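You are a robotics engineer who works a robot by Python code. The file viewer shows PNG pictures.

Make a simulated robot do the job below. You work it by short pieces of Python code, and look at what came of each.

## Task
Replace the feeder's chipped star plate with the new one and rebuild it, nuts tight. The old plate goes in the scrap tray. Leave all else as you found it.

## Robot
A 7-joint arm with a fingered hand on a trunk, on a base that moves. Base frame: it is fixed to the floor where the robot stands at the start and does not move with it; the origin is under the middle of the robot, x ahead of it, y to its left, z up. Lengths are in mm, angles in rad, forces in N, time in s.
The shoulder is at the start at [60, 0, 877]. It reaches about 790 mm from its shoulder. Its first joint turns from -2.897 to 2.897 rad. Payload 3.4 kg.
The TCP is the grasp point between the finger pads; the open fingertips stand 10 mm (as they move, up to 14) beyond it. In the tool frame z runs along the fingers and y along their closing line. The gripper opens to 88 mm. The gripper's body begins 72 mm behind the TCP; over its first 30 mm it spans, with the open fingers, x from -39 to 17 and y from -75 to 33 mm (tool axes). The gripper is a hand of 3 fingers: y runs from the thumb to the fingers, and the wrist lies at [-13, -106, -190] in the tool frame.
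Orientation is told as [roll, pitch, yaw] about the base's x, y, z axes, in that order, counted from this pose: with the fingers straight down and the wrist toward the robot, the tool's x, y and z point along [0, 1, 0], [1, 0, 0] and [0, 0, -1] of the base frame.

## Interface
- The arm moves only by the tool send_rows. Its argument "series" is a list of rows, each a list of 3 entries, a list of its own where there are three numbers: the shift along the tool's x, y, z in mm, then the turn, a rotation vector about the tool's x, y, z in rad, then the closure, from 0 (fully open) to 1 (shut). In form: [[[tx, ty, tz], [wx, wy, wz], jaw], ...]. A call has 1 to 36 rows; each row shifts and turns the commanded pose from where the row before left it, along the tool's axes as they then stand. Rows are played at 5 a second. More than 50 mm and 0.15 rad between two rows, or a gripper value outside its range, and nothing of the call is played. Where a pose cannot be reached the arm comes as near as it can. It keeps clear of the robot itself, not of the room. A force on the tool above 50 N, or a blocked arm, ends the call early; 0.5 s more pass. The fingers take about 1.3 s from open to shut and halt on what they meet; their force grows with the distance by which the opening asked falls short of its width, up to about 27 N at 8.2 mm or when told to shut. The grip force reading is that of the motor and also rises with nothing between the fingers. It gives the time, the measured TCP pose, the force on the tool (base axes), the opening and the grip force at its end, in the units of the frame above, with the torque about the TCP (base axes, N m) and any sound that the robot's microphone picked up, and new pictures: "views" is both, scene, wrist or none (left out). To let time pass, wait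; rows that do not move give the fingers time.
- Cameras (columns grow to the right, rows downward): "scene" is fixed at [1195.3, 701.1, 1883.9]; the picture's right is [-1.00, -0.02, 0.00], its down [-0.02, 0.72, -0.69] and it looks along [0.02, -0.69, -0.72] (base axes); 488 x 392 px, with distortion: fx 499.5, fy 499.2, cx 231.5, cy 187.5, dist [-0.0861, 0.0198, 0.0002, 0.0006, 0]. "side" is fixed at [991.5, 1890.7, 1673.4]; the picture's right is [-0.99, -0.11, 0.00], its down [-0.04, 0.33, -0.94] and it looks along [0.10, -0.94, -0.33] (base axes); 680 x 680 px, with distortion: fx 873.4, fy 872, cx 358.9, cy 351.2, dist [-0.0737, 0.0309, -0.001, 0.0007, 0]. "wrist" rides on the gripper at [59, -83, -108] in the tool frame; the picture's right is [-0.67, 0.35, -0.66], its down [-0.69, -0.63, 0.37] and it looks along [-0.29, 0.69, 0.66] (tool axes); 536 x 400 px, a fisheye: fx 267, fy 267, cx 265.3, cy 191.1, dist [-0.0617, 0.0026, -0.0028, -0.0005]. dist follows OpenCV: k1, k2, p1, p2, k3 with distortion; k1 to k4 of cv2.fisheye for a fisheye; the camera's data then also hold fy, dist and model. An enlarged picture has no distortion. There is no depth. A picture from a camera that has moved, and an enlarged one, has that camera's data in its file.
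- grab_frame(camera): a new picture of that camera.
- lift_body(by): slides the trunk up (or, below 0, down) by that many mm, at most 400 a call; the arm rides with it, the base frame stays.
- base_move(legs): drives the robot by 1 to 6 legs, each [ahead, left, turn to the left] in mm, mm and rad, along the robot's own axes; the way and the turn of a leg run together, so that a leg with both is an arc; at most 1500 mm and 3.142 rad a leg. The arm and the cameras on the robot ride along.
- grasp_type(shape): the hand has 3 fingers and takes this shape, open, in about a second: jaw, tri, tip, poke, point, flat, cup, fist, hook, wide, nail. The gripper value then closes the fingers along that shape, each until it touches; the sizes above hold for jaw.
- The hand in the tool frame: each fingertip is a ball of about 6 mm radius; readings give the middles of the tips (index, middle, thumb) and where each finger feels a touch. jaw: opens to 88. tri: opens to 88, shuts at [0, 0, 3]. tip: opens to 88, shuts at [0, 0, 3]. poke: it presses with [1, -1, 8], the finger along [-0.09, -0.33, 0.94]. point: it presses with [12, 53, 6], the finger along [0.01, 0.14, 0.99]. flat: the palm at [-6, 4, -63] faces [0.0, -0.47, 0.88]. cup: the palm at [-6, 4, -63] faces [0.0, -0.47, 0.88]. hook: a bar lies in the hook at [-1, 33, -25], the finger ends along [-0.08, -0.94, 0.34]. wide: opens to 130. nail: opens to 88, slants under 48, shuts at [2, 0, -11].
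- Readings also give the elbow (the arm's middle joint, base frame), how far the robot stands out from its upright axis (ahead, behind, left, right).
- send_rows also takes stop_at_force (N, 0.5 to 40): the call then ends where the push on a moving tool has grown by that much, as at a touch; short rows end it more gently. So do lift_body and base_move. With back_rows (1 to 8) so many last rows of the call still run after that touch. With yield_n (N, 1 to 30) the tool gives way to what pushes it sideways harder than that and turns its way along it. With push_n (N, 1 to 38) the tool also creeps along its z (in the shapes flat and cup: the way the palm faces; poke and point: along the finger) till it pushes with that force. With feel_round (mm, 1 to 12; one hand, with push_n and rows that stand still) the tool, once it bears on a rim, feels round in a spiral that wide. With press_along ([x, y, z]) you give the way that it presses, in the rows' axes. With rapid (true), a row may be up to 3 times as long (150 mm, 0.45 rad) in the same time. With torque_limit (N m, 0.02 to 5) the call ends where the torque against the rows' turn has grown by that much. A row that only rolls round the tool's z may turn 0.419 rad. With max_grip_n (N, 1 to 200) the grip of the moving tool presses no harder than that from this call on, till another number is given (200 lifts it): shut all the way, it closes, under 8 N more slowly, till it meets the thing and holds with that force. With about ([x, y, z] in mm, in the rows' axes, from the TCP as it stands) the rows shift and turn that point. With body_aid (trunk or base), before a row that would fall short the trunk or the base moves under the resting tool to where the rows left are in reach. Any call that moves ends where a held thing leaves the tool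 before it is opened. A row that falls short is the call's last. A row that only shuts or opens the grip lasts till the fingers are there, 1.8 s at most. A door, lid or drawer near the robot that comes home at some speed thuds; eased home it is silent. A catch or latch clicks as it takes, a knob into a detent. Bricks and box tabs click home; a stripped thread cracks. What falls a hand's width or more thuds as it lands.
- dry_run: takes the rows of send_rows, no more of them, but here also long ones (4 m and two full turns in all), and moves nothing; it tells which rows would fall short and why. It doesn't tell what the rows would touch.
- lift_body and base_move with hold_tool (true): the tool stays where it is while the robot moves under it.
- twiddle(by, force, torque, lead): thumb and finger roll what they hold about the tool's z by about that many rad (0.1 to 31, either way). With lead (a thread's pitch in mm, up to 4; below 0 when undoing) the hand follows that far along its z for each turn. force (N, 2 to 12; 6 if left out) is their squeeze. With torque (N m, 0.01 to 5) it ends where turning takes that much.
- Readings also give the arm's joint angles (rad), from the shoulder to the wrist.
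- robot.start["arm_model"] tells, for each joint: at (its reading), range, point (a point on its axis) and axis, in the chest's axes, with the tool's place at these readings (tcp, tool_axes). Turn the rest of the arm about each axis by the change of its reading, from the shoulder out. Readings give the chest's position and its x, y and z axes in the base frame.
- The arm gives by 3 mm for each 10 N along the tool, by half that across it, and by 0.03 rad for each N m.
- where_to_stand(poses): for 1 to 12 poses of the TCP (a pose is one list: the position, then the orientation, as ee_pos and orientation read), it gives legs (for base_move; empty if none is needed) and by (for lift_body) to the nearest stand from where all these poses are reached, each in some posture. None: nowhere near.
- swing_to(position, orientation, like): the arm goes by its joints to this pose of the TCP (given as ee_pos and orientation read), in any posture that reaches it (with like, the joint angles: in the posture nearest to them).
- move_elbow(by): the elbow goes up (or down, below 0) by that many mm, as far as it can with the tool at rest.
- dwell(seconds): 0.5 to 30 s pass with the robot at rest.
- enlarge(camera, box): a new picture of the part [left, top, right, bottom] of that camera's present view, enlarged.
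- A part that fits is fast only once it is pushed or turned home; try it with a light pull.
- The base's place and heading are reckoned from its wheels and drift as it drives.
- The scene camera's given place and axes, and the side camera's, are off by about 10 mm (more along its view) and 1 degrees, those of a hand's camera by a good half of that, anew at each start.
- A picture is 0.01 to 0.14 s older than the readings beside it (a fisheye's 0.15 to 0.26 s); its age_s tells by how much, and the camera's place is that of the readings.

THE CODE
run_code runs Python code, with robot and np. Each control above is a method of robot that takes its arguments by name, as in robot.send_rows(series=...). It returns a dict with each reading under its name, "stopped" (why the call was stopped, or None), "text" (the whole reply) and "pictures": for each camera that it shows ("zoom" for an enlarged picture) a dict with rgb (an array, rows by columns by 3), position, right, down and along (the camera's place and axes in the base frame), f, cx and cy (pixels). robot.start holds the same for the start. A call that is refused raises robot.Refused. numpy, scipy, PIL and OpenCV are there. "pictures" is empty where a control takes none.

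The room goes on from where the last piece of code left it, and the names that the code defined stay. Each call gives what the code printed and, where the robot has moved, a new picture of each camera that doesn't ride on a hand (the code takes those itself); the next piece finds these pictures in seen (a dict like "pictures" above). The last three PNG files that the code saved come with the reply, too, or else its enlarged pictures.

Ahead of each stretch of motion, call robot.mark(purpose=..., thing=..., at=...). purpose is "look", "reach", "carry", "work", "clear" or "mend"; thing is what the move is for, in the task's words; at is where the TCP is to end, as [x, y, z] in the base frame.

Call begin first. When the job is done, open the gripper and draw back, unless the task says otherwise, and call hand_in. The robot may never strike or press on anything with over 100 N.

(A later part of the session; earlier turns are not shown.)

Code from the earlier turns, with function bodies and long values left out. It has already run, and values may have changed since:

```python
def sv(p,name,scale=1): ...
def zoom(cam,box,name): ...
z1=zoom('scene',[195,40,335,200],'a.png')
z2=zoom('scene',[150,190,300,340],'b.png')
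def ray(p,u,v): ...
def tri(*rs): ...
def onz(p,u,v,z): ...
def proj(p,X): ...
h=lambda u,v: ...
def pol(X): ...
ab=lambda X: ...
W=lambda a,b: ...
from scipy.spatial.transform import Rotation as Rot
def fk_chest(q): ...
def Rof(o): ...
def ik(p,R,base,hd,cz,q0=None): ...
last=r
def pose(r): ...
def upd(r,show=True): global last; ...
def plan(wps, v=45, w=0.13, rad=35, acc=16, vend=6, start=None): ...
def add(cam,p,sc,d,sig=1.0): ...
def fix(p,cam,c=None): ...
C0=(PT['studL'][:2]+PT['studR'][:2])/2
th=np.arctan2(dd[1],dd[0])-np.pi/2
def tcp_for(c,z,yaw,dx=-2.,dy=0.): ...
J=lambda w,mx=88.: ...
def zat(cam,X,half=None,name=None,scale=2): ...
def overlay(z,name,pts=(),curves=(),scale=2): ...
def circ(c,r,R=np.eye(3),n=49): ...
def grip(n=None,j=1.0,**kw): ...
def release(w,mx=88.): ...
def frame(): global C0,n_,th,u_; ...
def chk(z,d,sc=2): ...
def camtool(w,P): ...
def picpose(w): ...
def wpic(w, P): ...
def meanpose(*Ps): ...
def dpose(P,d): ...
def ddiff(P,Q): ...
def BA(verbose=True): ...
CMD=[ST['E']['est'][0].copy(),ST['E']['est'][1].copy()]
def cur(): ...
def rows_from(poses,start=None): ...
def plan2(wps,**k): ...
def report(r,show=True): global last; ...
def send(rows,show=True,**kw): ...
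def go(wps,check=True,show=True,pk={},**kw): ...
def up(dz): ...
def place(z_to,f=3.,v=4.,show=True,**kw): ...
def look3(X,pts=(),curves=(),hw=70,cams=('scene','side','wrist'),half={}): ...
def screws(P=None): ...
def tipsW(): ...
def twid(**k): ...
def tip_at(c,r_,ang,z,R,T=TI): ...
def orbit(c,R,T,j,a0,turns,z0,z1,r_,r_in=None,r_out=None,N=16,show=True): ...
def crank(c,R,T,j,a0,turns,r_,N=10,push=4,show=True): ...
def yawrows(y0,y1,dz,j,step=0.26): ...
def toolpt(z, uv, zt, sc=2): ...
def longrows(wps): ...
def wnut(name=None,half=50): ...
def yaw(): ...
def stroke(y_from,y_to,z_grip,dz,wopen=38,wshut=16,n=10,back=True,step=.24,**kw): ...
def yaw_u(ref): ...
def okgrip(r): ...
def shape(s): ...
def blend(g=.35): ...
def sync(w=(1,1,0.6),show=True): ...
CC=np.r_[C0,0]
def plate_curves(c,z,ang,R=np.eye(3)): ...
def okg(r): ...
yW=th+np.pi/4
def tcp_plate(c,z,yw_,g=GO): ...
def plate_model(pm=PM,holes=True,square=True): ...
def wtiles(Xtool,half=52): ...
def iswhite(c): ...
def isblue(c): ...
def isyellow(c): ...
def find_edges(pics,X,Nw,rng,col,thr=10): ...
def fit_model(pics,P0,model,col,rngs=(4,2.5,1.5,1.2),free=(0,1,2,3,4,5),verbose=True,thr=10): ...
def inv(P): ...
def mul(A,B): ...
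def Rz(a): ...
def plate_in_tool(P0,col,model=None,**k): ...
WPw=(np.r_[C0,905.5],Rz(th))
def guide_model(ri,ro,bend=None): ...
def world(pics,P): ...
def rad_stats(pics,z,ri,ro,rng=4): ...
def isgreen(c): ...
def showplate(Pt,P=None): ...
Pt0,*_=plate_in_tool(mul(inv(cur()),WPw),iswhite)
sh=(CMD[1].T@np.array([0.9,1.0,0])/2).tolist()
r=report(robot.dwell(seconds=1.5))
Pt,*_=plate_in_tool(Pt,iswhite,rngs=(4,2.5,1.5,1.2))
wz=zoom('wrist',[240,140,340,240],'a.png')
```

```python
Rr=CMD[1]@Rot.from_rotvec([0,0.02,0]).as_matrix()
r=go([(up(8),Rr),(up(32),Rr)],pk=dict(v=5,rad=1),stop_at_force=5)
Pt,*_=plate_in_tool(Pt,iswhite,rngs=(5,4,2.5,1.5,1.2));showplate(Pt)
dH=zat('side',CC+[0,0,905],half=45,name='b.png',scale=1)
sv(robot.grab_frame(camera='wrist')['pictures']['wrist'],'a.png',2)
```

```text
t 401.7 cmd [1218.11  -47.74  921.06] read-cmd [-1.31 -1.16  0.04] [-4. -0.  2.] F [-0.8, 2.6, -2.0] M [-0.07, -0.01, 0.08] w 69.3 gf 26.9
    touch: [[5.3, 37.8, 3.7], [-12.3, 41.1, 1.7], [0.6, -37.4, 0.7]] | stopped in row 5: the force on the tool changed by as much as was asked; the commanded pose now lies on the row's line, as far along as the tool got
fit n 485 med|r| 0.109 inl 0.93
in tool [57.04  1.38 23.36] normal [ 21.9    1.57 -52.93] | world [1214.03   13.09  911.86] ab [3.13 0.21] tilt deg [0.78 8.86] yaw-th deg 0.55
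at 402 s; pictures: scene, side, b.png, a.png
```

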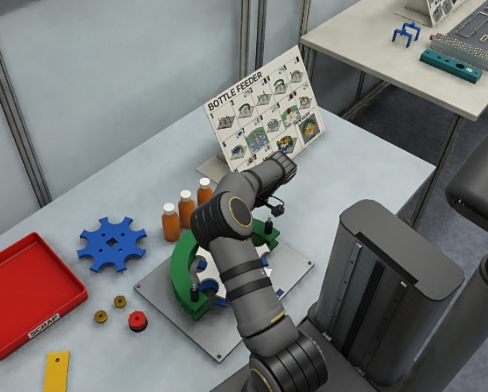

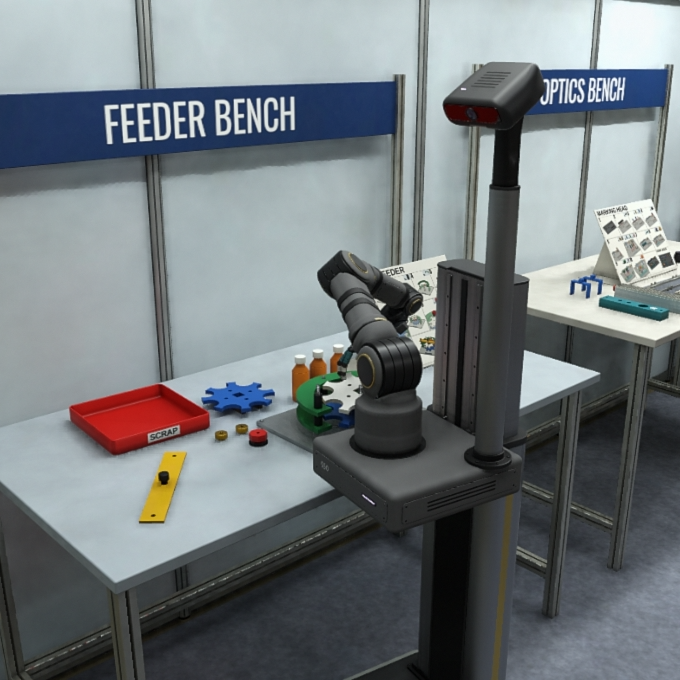

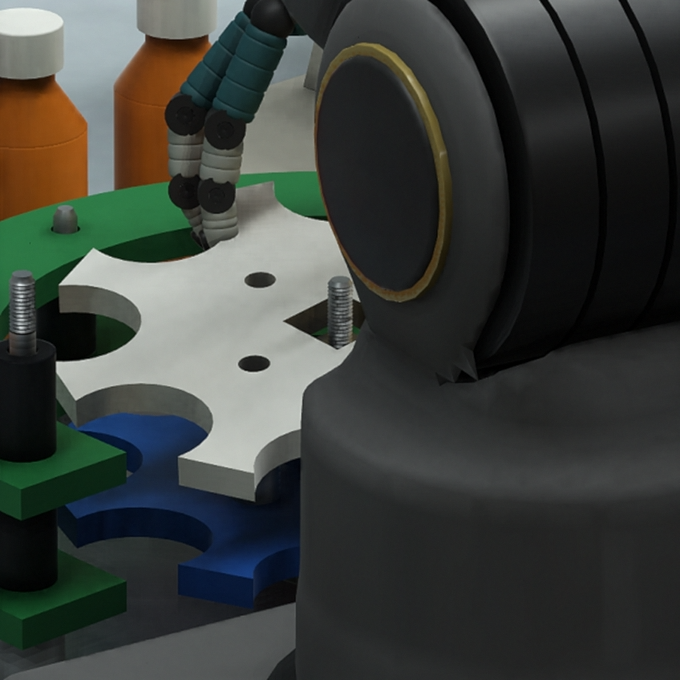

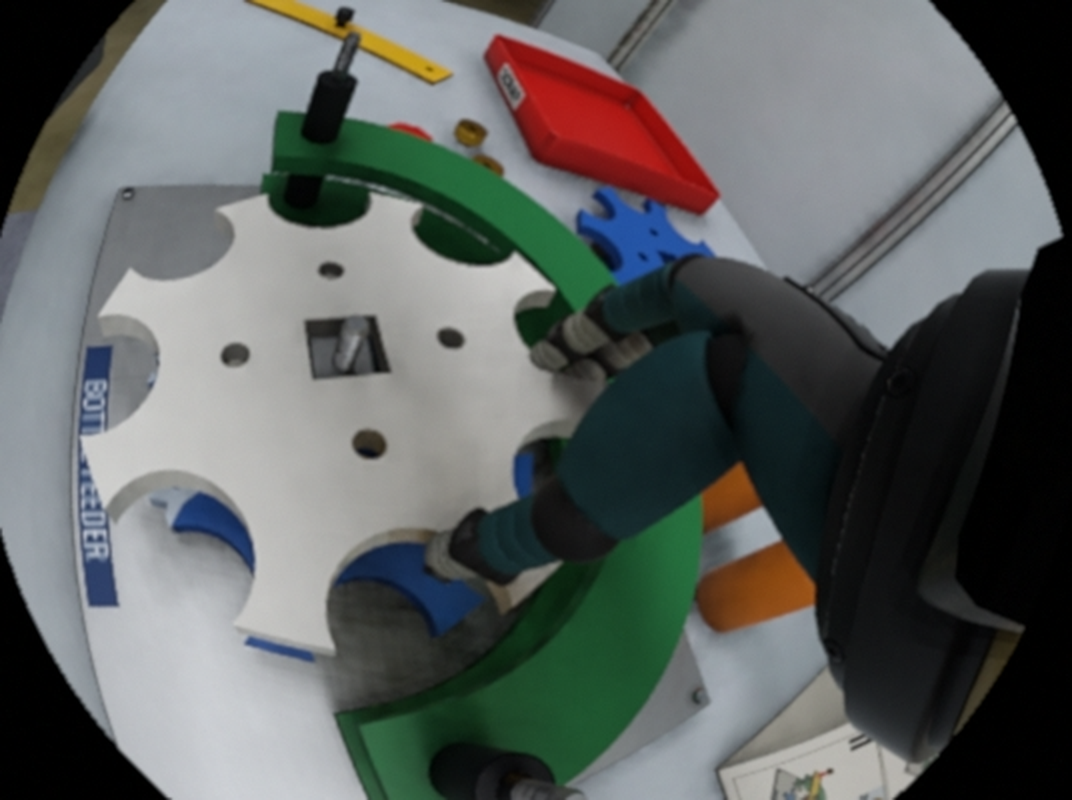

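```python
robot.mark(purpose="mend",thing="white star plate",at=[1217.5,-48.3,905])
r=go([(np.array([1217.6,-47.8,904.5]),None)],pk=dict(v=3),stop_at_force=6)
Pt,*_=plate_in_tool(Pt0 if False else mul(inv(cur()),WPw),iswhite,rngs=(6,5,4,2.5,1.5,1.2));showplate(Pt)
dH=zat('side',CC+[0,0,905],half=45,name='b.png',scale=1)
sv(robot.grab_frame(camera='wrist')['pictures']['wrist'],'a.png',2)
```

```text
t 403.3 cmd [1217.6  -47.8  904.5] read-cmd [-0.9 -2.3  1.5] [-1. -2. -5.] F [1.2, -0.2, 2.1] M [0.04, -0.14, -0.12] w 70.1 gf 26.8
    touch: [[5.9, 38.1, 2.4], [-12.4, 42.0, 2.1], [-1.8, -34.8, 0.8]]
fit n 467 med|r| 0.105 inl 0.93
in tool [58.41  0.91 15.03] normal [ 14.38   1.03 -55.46] | world [1213.12   12.34  903.72] ab [ 1.97 -0.01] tilt deg [0.95 0.93] yaw-th deg 1.03
at 403 s; pictures: scene, side, b.png, a.png
```

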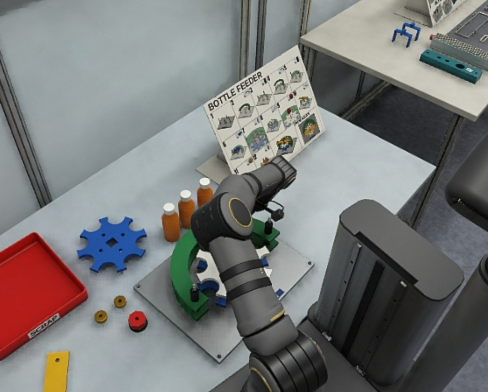

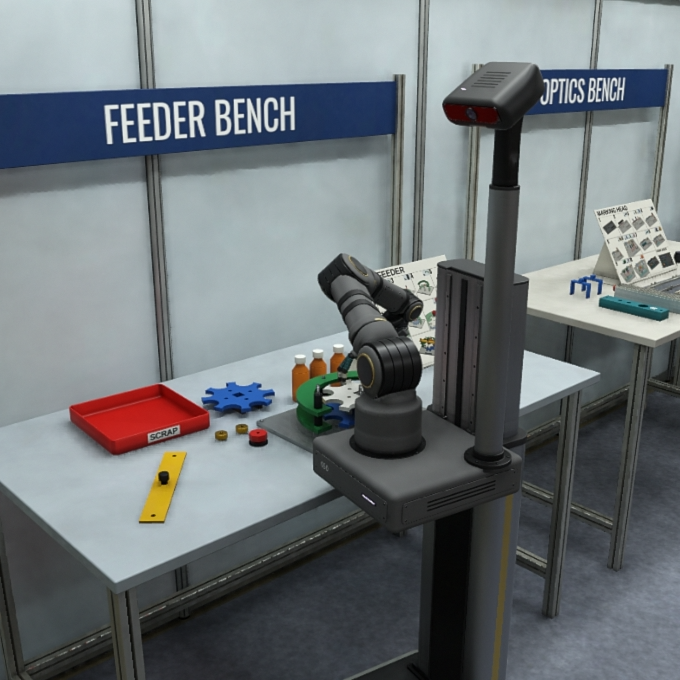

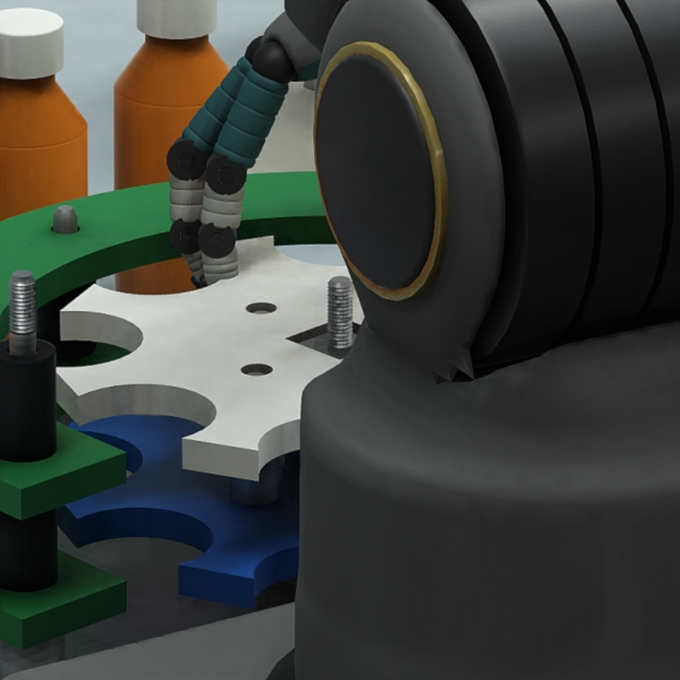

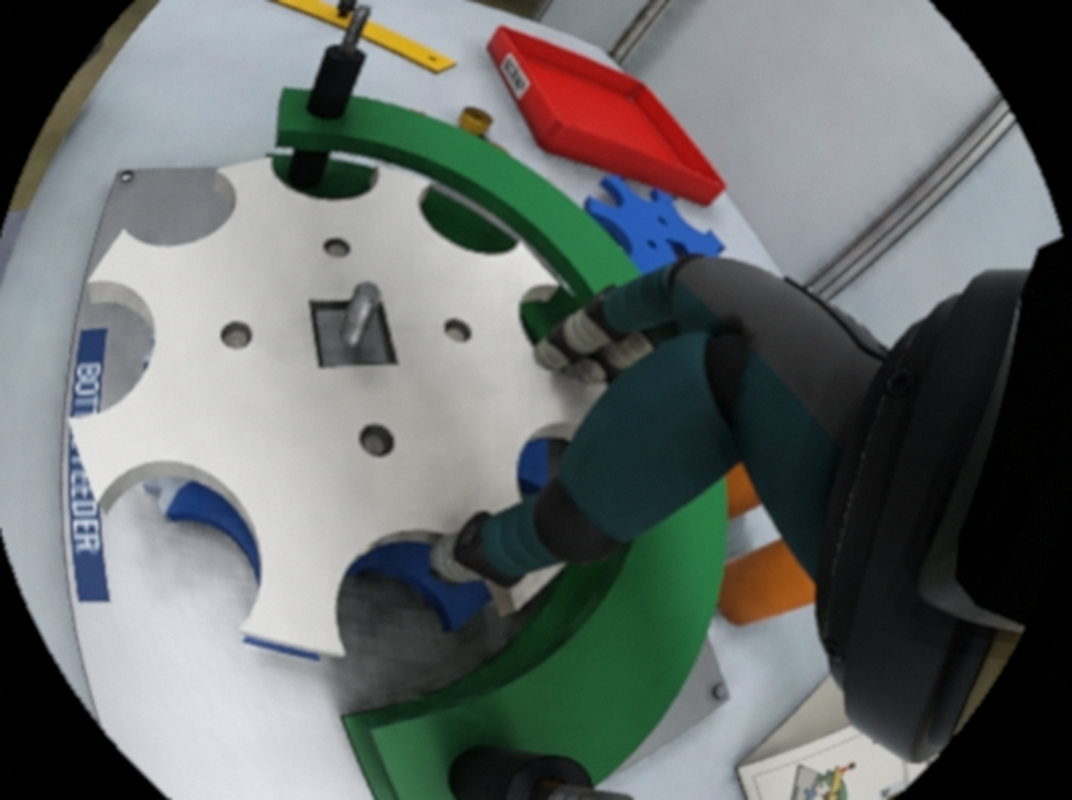

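```python
send([[[0,0,0],[0,0,0],0.]],False)
CMD[0]+=np.array([-1.0,-1.5,1.3])
GO=np.array([-60.8-1.0,0,0])
def tcp_plate(c,z,yw_,g=None):
    g=GO if g is None else g
    return np.array([c[0],c[1],z])-Rof([0,0,yw_])@np.array([g[0],g[1],0])
PW=tcp_plate(C0,894.5,yW)
robot.mark(purpose="reach",thing="white star plate",at=PW.tolist())
go([(up(32),None,0.),(np.r_[PW[:2],938],yW,0.),(np.r_[PW[:2],918],yW,0.)],pk=dict(rad=14,v=30))
sync()
Pt,*_=plate_in_tool(mul(inv(cur()),WPw),iswhite);showplate(Pt)
Ptrue=mul(WPw,inv(Pt));print('hand by plate - cmd',ddiff(Ptrue,cur())*[1,1,1,1e3,1e3,1e3]);print(last['joint angles'],last['elbow'])
sv(robot.grab_frame(camera='wrist')['pictures']['wrist'],'a.png',2)
```

```text
t 406.5 cmd [1206.34   72.38  918.  ] read-cmd [ 0.36 -0.28 -0.2 ] [-1.  2.  3.] F [-0.3, 0.3, -0.2] M [-0.02, -0.02, 0.06] w 87.8 gf 0.1
sync [ 0.36 -0.28 -0.2  -1.18  1.9   3.47] [ 0.86  1.15 -0.62  0.02  1.31  1.61]
fit n 300 med|r| 0.096 inl 0.94
in tool [-62.78  -0.53  14.28] normal [  0.06   0.12 -57.3 ] | world [1212.     10.13  903.43] ab [-0.44  0.55] tilt deg [0.18 0.1 ] yaw-th deg 0.4
hand by plate - cmd [ 0.26  0.7   2.17  1.71 -3.14 -6.97]
[1.203, 0.62, -1.187, 2.283, -1.852, -1.323, 0.534] [1242.5, 248.0, 1305.9]
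at 406 s; pictures: scene, side, a.png
```

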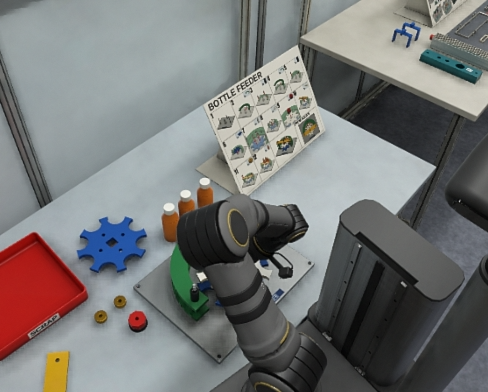

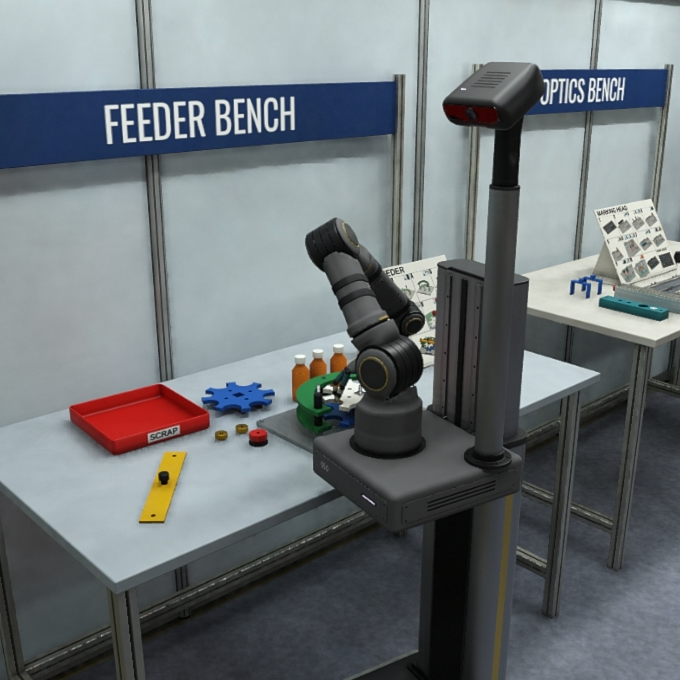

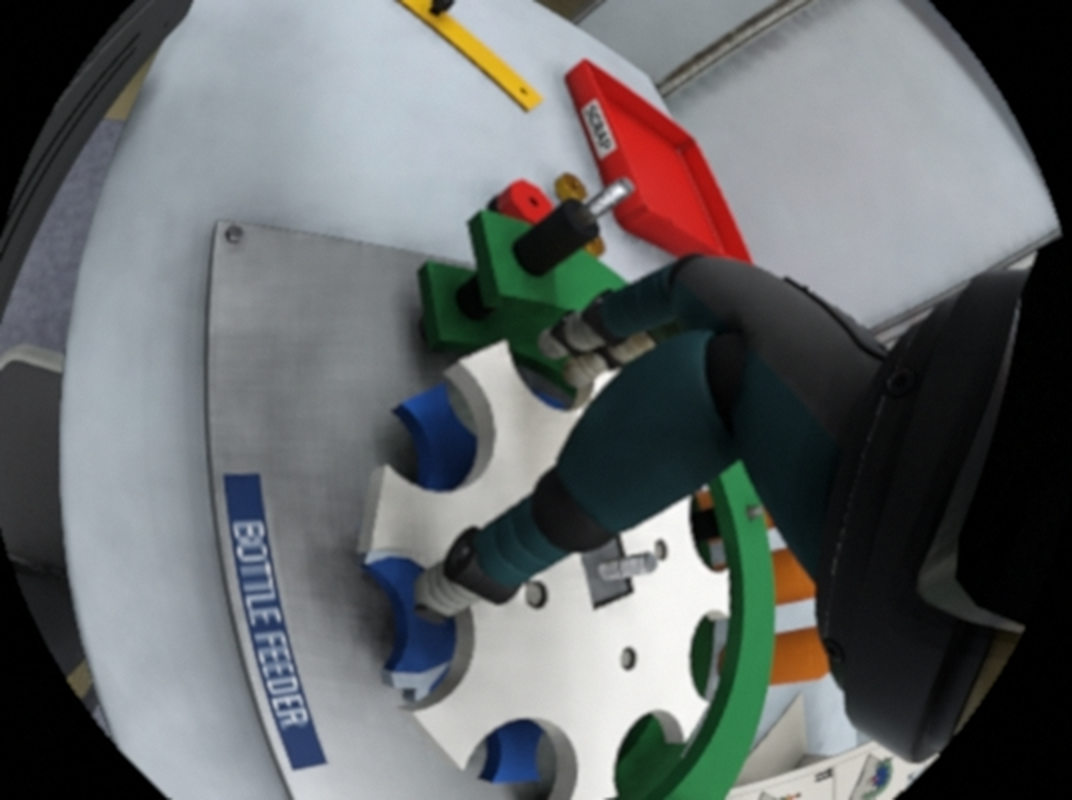

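```python
go([(up(-24.5)+np.array([0,-0.8,0]),None,0.)],pk=dict(v=10))
grip(200);r=report(robot.dwell(seconds=0.5));print(r['fingertips'])
Pt0,*_=plate_in_tool((Pt[0]+[0.8,0,-24.5],Pt[1]),iswhite);showplate(Pt0)
wz=zoom('wrist',[240,140,340,240],'a.png');sv(wz,'a.png',2)
dH=zat('side',CC+[30,30,905],half=45,name='b.png',scale=1)
```

```text
t 407.7 cmd [1206.81   71.91  893.19] read-cmd [-0.31  1.19 -0.39] [-1.  1.  2.] F [0.4, -0.7, 0.8] M [0.02, 0.0, -0.02] w 87.9 gf 0.0
    touch: [[9.9, 38.1, -12.6], -, [2.4, -39.0, -12.7]]
t 408.5 cmd [1206.81   71.91  893.19] read-cmd [-0.21  1.39 -0.59] [-1.  1.  2.] F [-0.4, 0.4, 0.0] M [0.02, 0.01, 0.02] w 76.6 gf 0.1
    mean force: [0.47, 0.05, 0.51]
   tips [[5.4, 48.6, 3.1], [-8.7, 40.7, 3.0], [0.8, -49.7, 0.9]]
t 409.0 cmd [1206.81   71.91  893.19] read-cmd [-0.01  1.49 -0.29] [-1.  1.  2.] F [1.1, -0.1, 0.9] M [0.06, 0.02, 0.04] w 73.3 gf 27.4
    mean force: [0.67, -0.21, 0.41] | touch: [[5.9, 36.3, -13.7], [-9.6, 37.9, -3.0], [0.6, -39.9, -11.1]]
[[4.4, 45.3, 3.9], [-9.3, 37.8, 3.0], [-0.3, -44.2, 1.9]]
fit n 371 med|r| 0.103 inl 0.94
in tool [-62.27   0.34 -13.26] normal [  0.12  -0.05 -57.3 ] | world [1212.85    9.93  906.47] ab [-0.05  1.33] tilt deg [0.01 0.14] yaw-th deg 1.68
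at 409 s; pictures: scene, side, a.png, b.png
```

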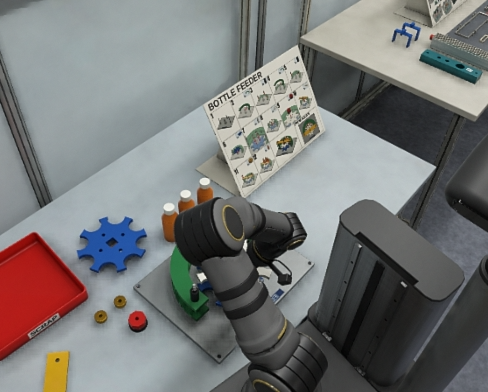

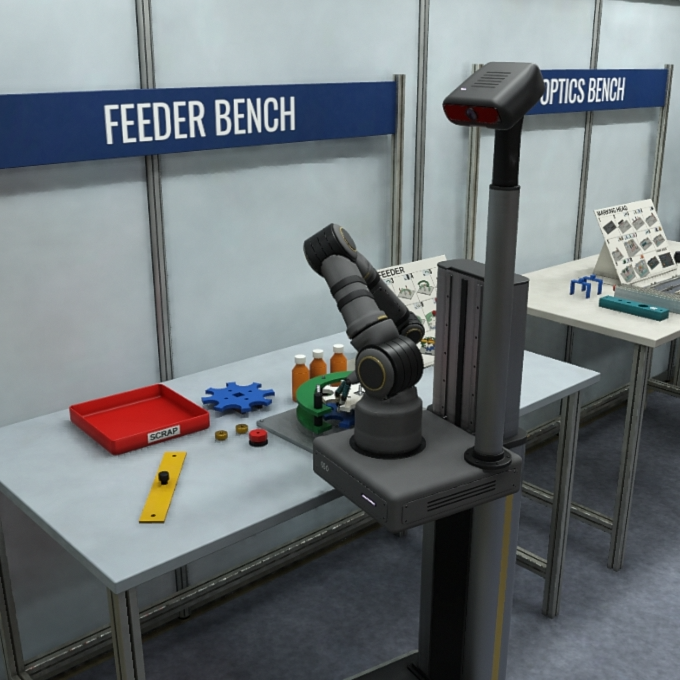

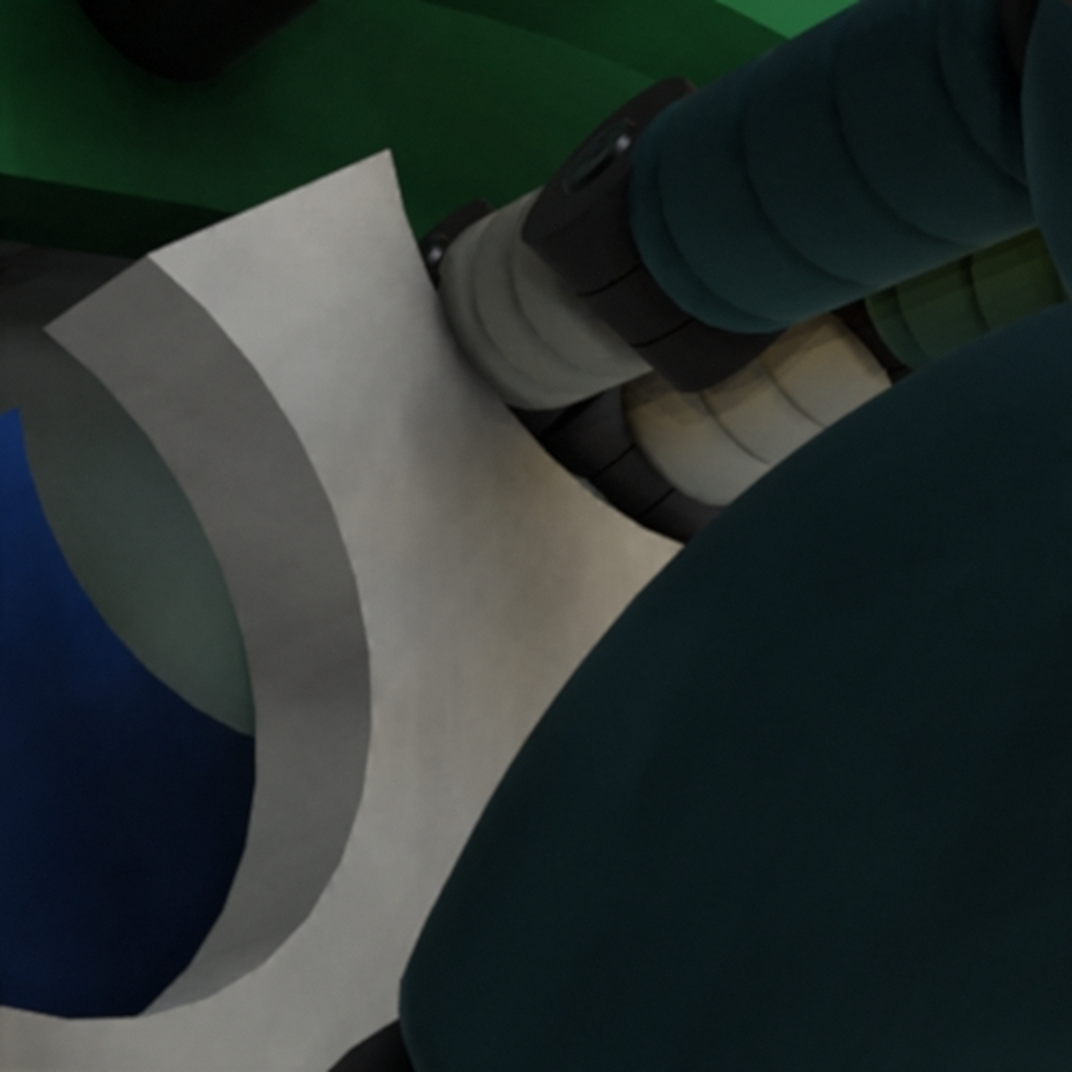

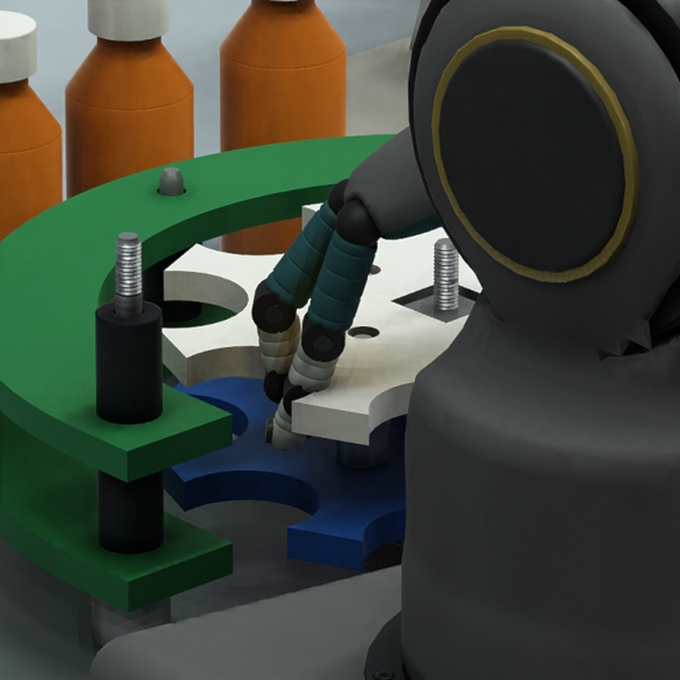

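```python
robot.mark(purpose="carry",thing="white star plate",at=tcp_plate(W(234,88),847,yW).tolist())
r=send(rows_from([(up(d),CMD[1],1.) for d in (1.5,3,4,4,4,4)]));print(r['fingertips'])
Pt,*_=plate_in_tool(Pt0,iswhite,rngs=(5,4,2.5,1.5,1.2));showplate(Pt)
sv(robot.grab_frame(camera='wrist')['pictures']['wrist'],'a.png',2)
```

```text
t 410.5 cmd [1206.81   71.91  897.19] read-cmd [ 0.39  0.99 -0.09] [5. 1. 3.] F [1.5, -0.2, -0.9] M [0.15, -0.03, -0.02] w 72.3 gf 27.3
    mean force: [0.79, -0.19, -2.13] | touch: [[5.5, 35.1, -12.3], [-10.2, 38.5, -1.9], [1.2, -40.1, -11.5]]
[[4.4, 45.3, 3.9], [-8.2, 37.5, 3.8], [-0.3, -44.2, 1.9]]
fit n 376 med|r| 0.094 inl 0.94
in tool [-62.16   0.15 -12.1 ] normal [  0.02   0.16 -57.3 ] | world [1212.65   10.03  909.31] ab [-0.1   1.12] tilt deg [0.23 0.06] yaw-th deg 1.87
at 411 s; pictures: scene, side, a.png
```

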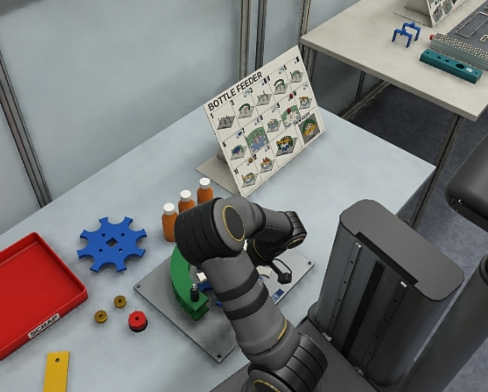

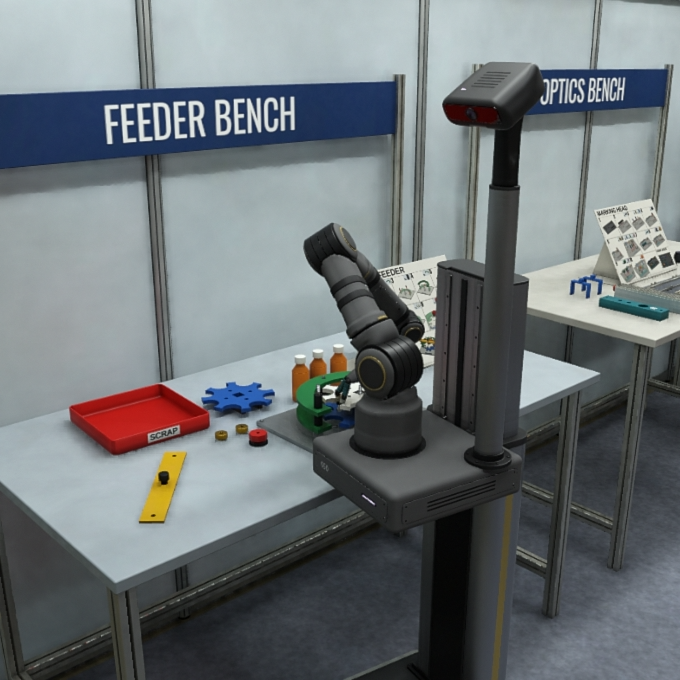

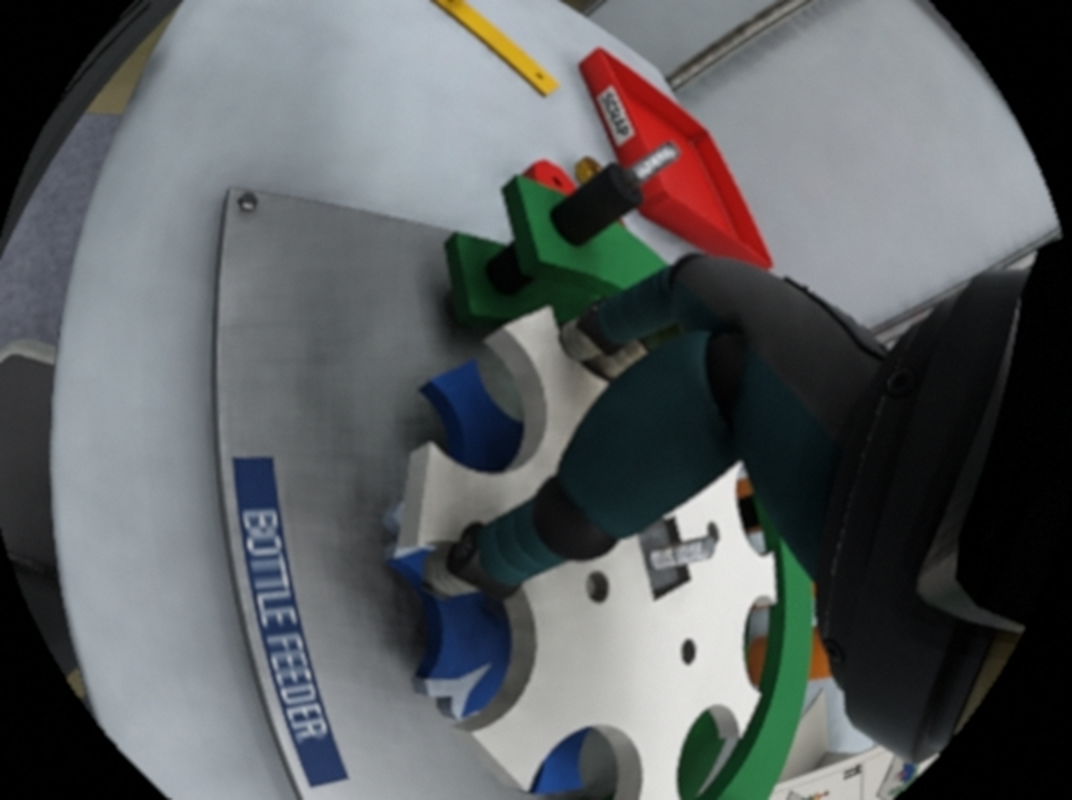

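```python
r=go([(up(6)+[.3,0,0],None),(up(45),None)],pk=dict(v=5,rad=1),stop_at_force=6)
Pt,*_=plate_in_tool(Pt,iswhite,rngs=(5,4,2.5,1.5,1.2));showplate(Pt)
dH=zat('side',CC+[30,0,905],half=45,name='b.png',scale=1)
sv(robot.grab_frame(camera='wrist')['pictures']['wrist'],'a.png',2)
```

```text
t 413.4 cmd [1206.81   71.91  942.19] read-cmd [ 0.29 -0.21 -0.59] [-3. -2. -1.] F [0.6, 0.5, -1.4] M [0.1, 0.02, 0.02] w 72.1 gf 26.9
    touch: [[5.9, 35.0, -12.0], [-10.0, 36.8, -2.3], [2.7, -41.1, -9.6]]
fit n 388 med|r| 0.101 inl 0.96
in tool [-61.59  -1.33 -11.92] normal [ -0.12   0.15 -57.3 ] | world [1211.12   10.46  954.13] ab [-0.75 -0.33] tilt deg [ 0.23 -0.08] yaw-th deg 0.6
at 413 s; pictures: scene, side, b.png, a.png
```

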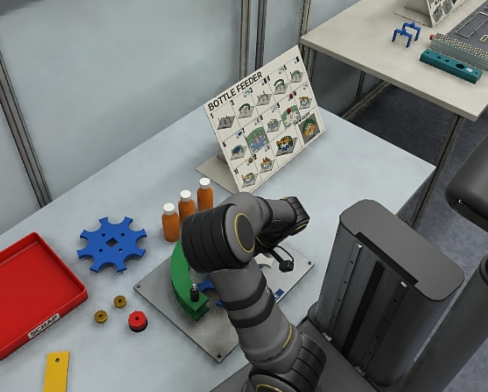

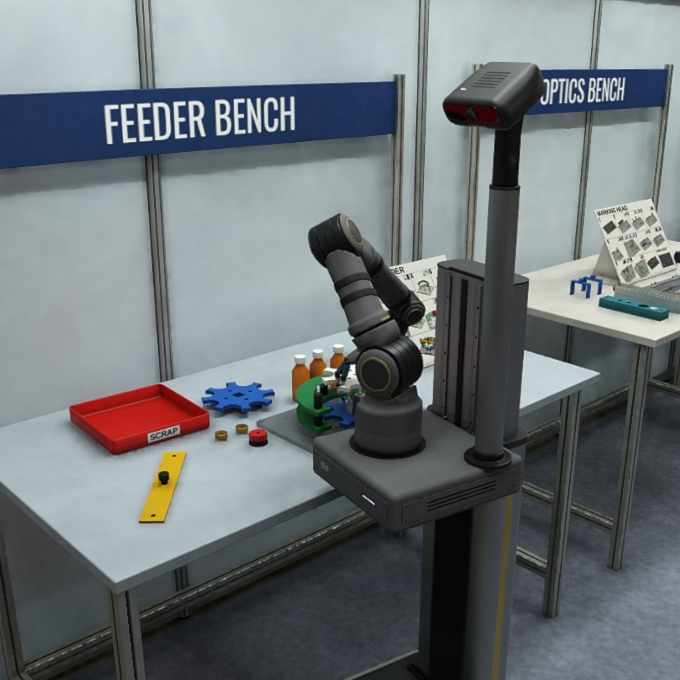

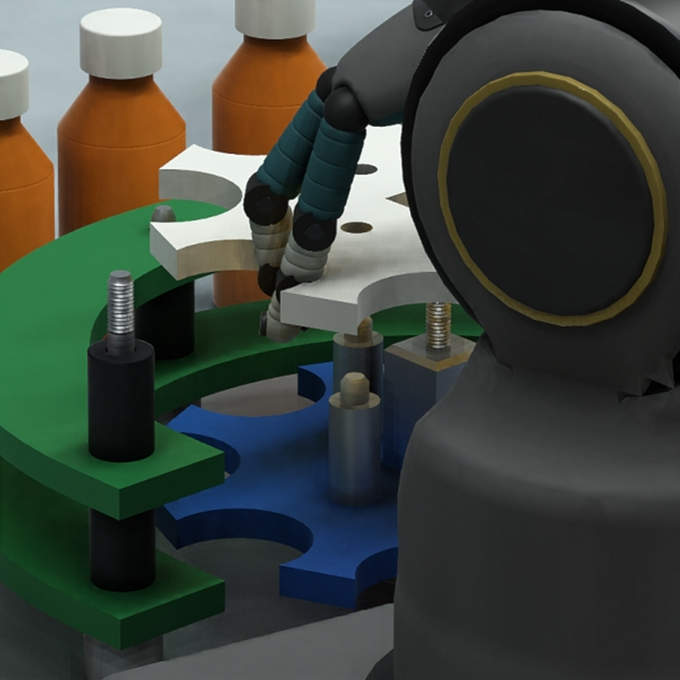

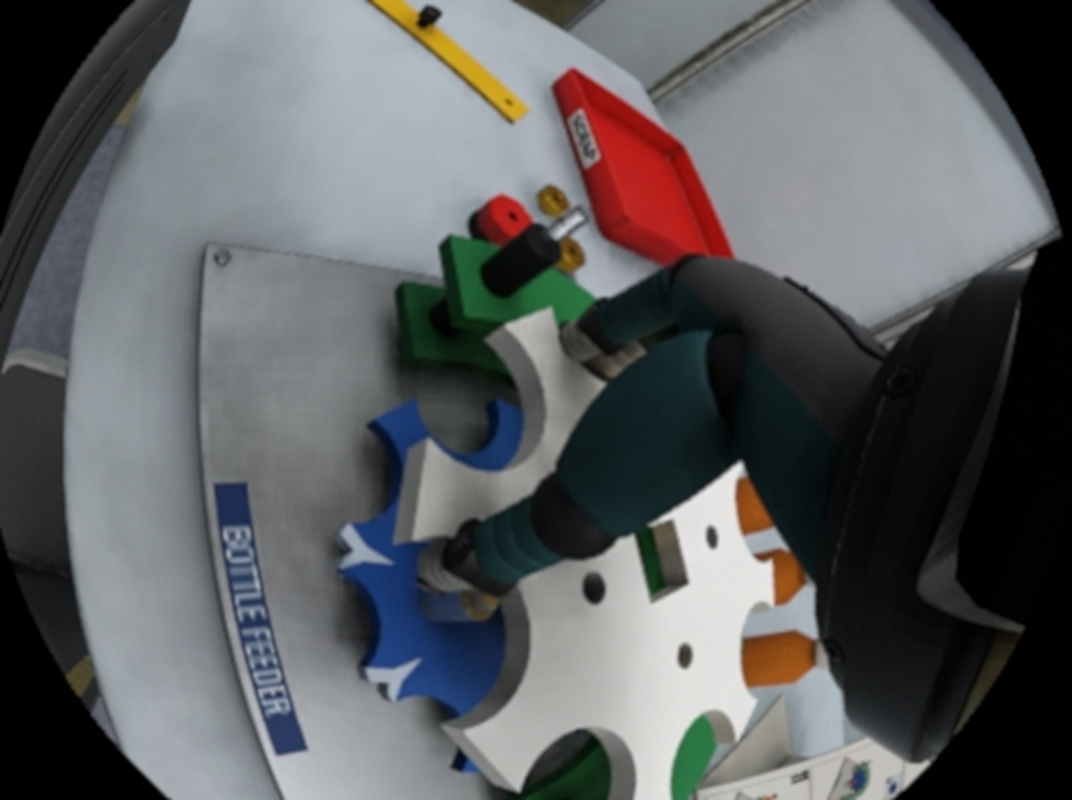

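```python
Hg=np.r_[W(233,87),848.5]
sH=zat('scene',Hg+[15,-30,0],half=30);dH=zat('side',Hg+[15,-30,0],half=32)
nl=np.r_[W(228,160),837.5];nr=np.r_[W(285,160),837.5]
cv_=[circ(Hg,4.2),circ(nl,4.2),circ(nr,4.2)]
overlay(sH,'a.png',[],cv_);overlay(dH,'b.png',[],cv_)
```

```text
at 413 s; pictures: a.png, b.png
```

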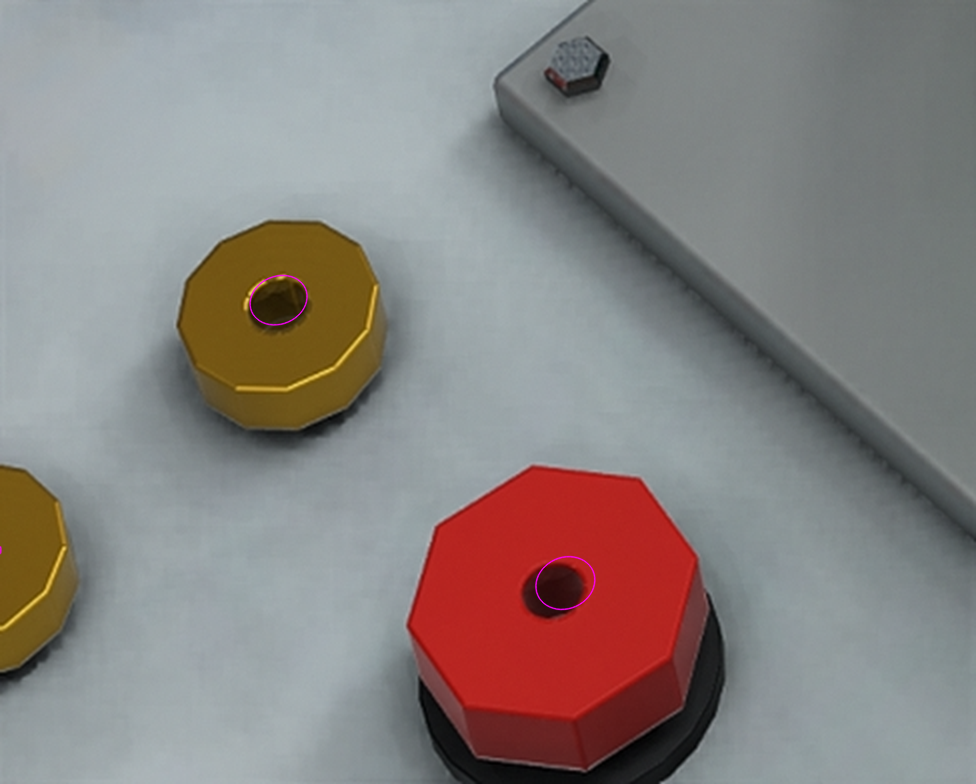

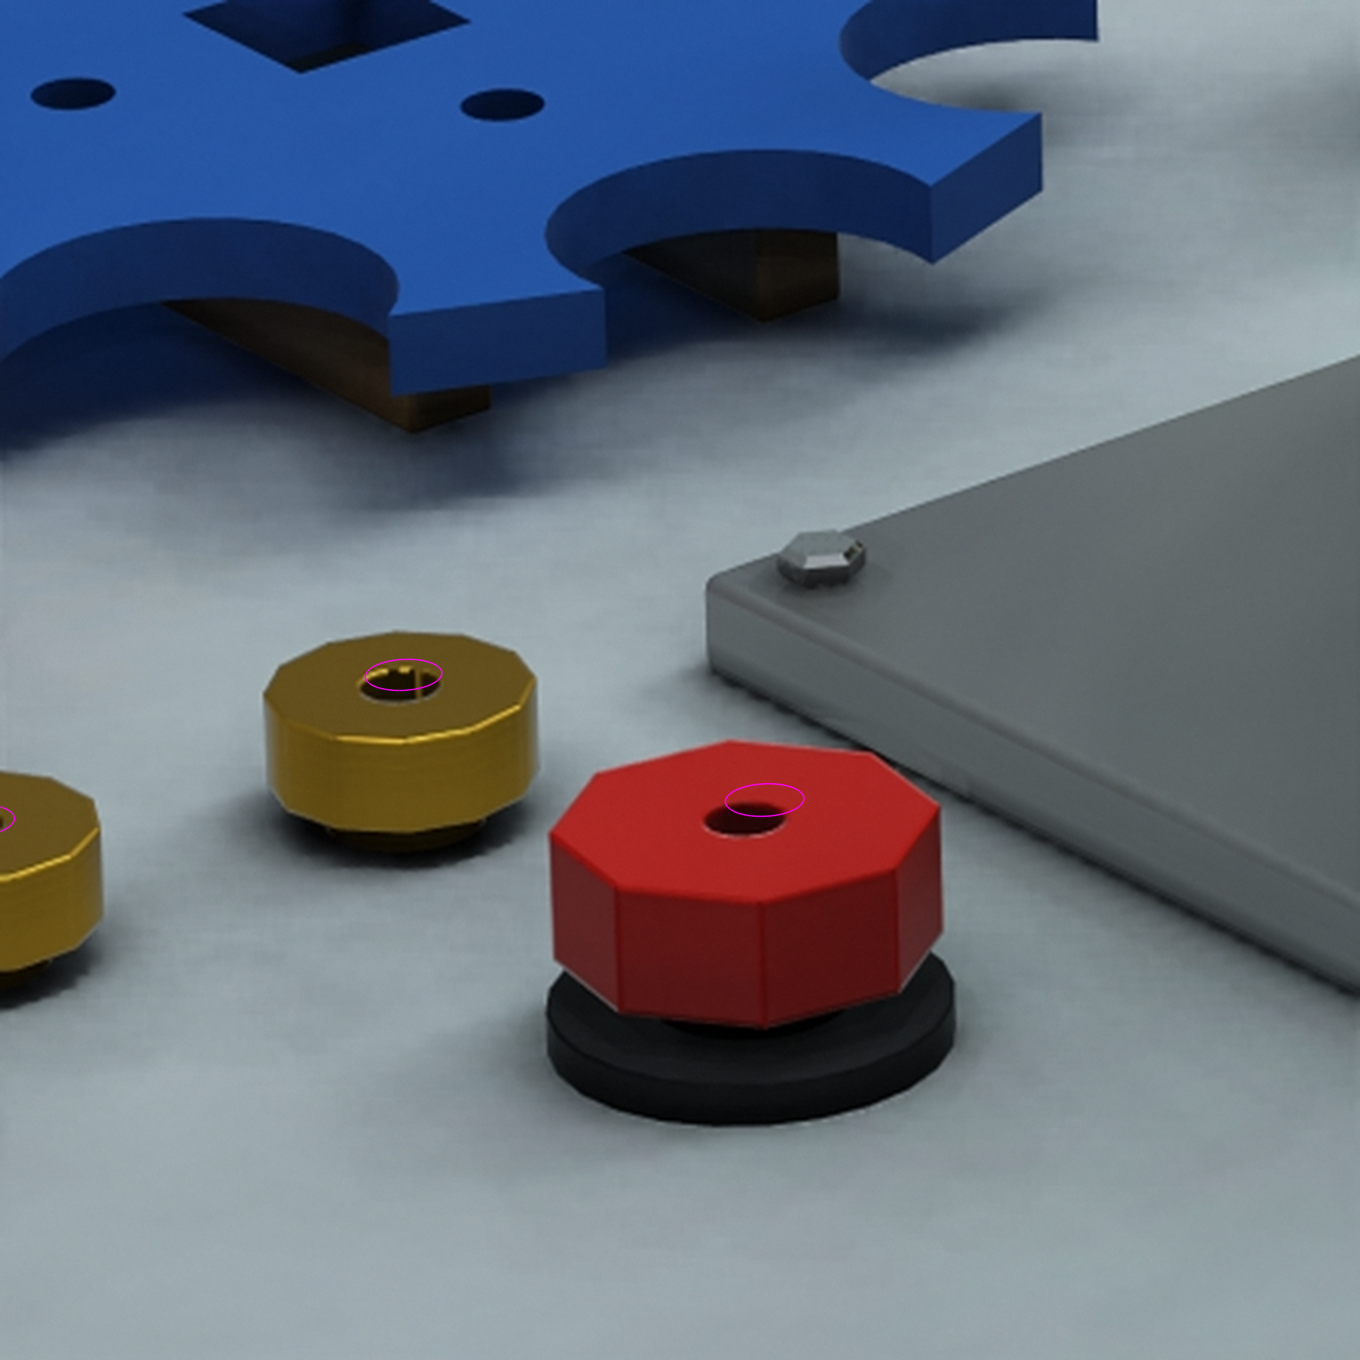

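```python
import inspect
print(cur())
Hh=tri(ray(fix(sH,'scene'),*h(554,590)),ray(fix(dH,'side'),*h(745,818)))
print(Hh)
```

```text
(array([1206.81,   71.91,  942.19]), array([[-0.09,  1.  , -0.  ],
       [ 1.  ,  0.09, -0.  ],
       [-0.  , -0.  , -1.  ]]))
(array([1430.01,  133.91,  846.21]), [0.16, 0.16])
at 413 s; pictures: none, as the robot has not moved
```

```python
Hc=Hh[0].copy();print(ab(Hc), Pt, yW)
Hc2=onz(ray(fix(sH,'scene'),*h(554,590)),848.3) if True else None
print(Hc2,ab(Hc2))
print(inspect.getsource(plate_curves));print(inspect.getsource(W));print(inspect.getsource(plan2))
z1=zat('scene',np.r_[Hc[:2],850],half=110);overlay(z1,'a.png',[Hc],plate_curves(Hc[:2],858.3,th))
z2=zat('side',np.r_[Hc[:2],850],half=130);overlay(z2,'b.png',[Hc],plate_curves(Hc[:2],858.3,th))
```

```text
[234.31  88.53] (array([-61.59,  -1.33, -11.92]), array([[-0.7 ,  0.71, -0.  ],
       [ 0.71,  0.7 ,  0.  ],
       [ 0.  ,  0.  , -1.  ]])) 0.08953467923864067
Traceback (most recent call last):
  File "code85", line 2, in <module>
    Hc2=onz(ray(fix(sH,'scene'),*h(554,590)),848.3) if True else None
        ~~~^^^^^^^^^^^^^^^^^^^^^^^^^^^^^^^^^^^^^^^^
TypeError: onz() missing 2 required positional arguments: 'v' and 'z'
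at 413 s; pictures: none, as the robot has not moved
```

```python
Hc2=onz(fix(sH,'scene'),*h(554,590),848.3);Hc3=onz(fix(dH,'side'),*h(745,818),848.3)
print(Hc2,ab(Hc2),Hc3,ab(Hc3))
z1=zat('scene',np.r_[Hc[:2],850],half=110);overlay(z1,'a.png',[Hc],plate_curves(Hc[:2],858.3,th))
z2=zat('side',np.r_[Hc[:2],850],half=130);overlay(z2,'b.png',[Hc],plate_curves(Hc[:2],858.3,th))
```

```text
[1429.4   135.03  848.3 ] [234.78  87.34] [1429.06  138.37  848.3 ] [237.13  84.94]
at 413 s; pictures: a.png, b.png
```

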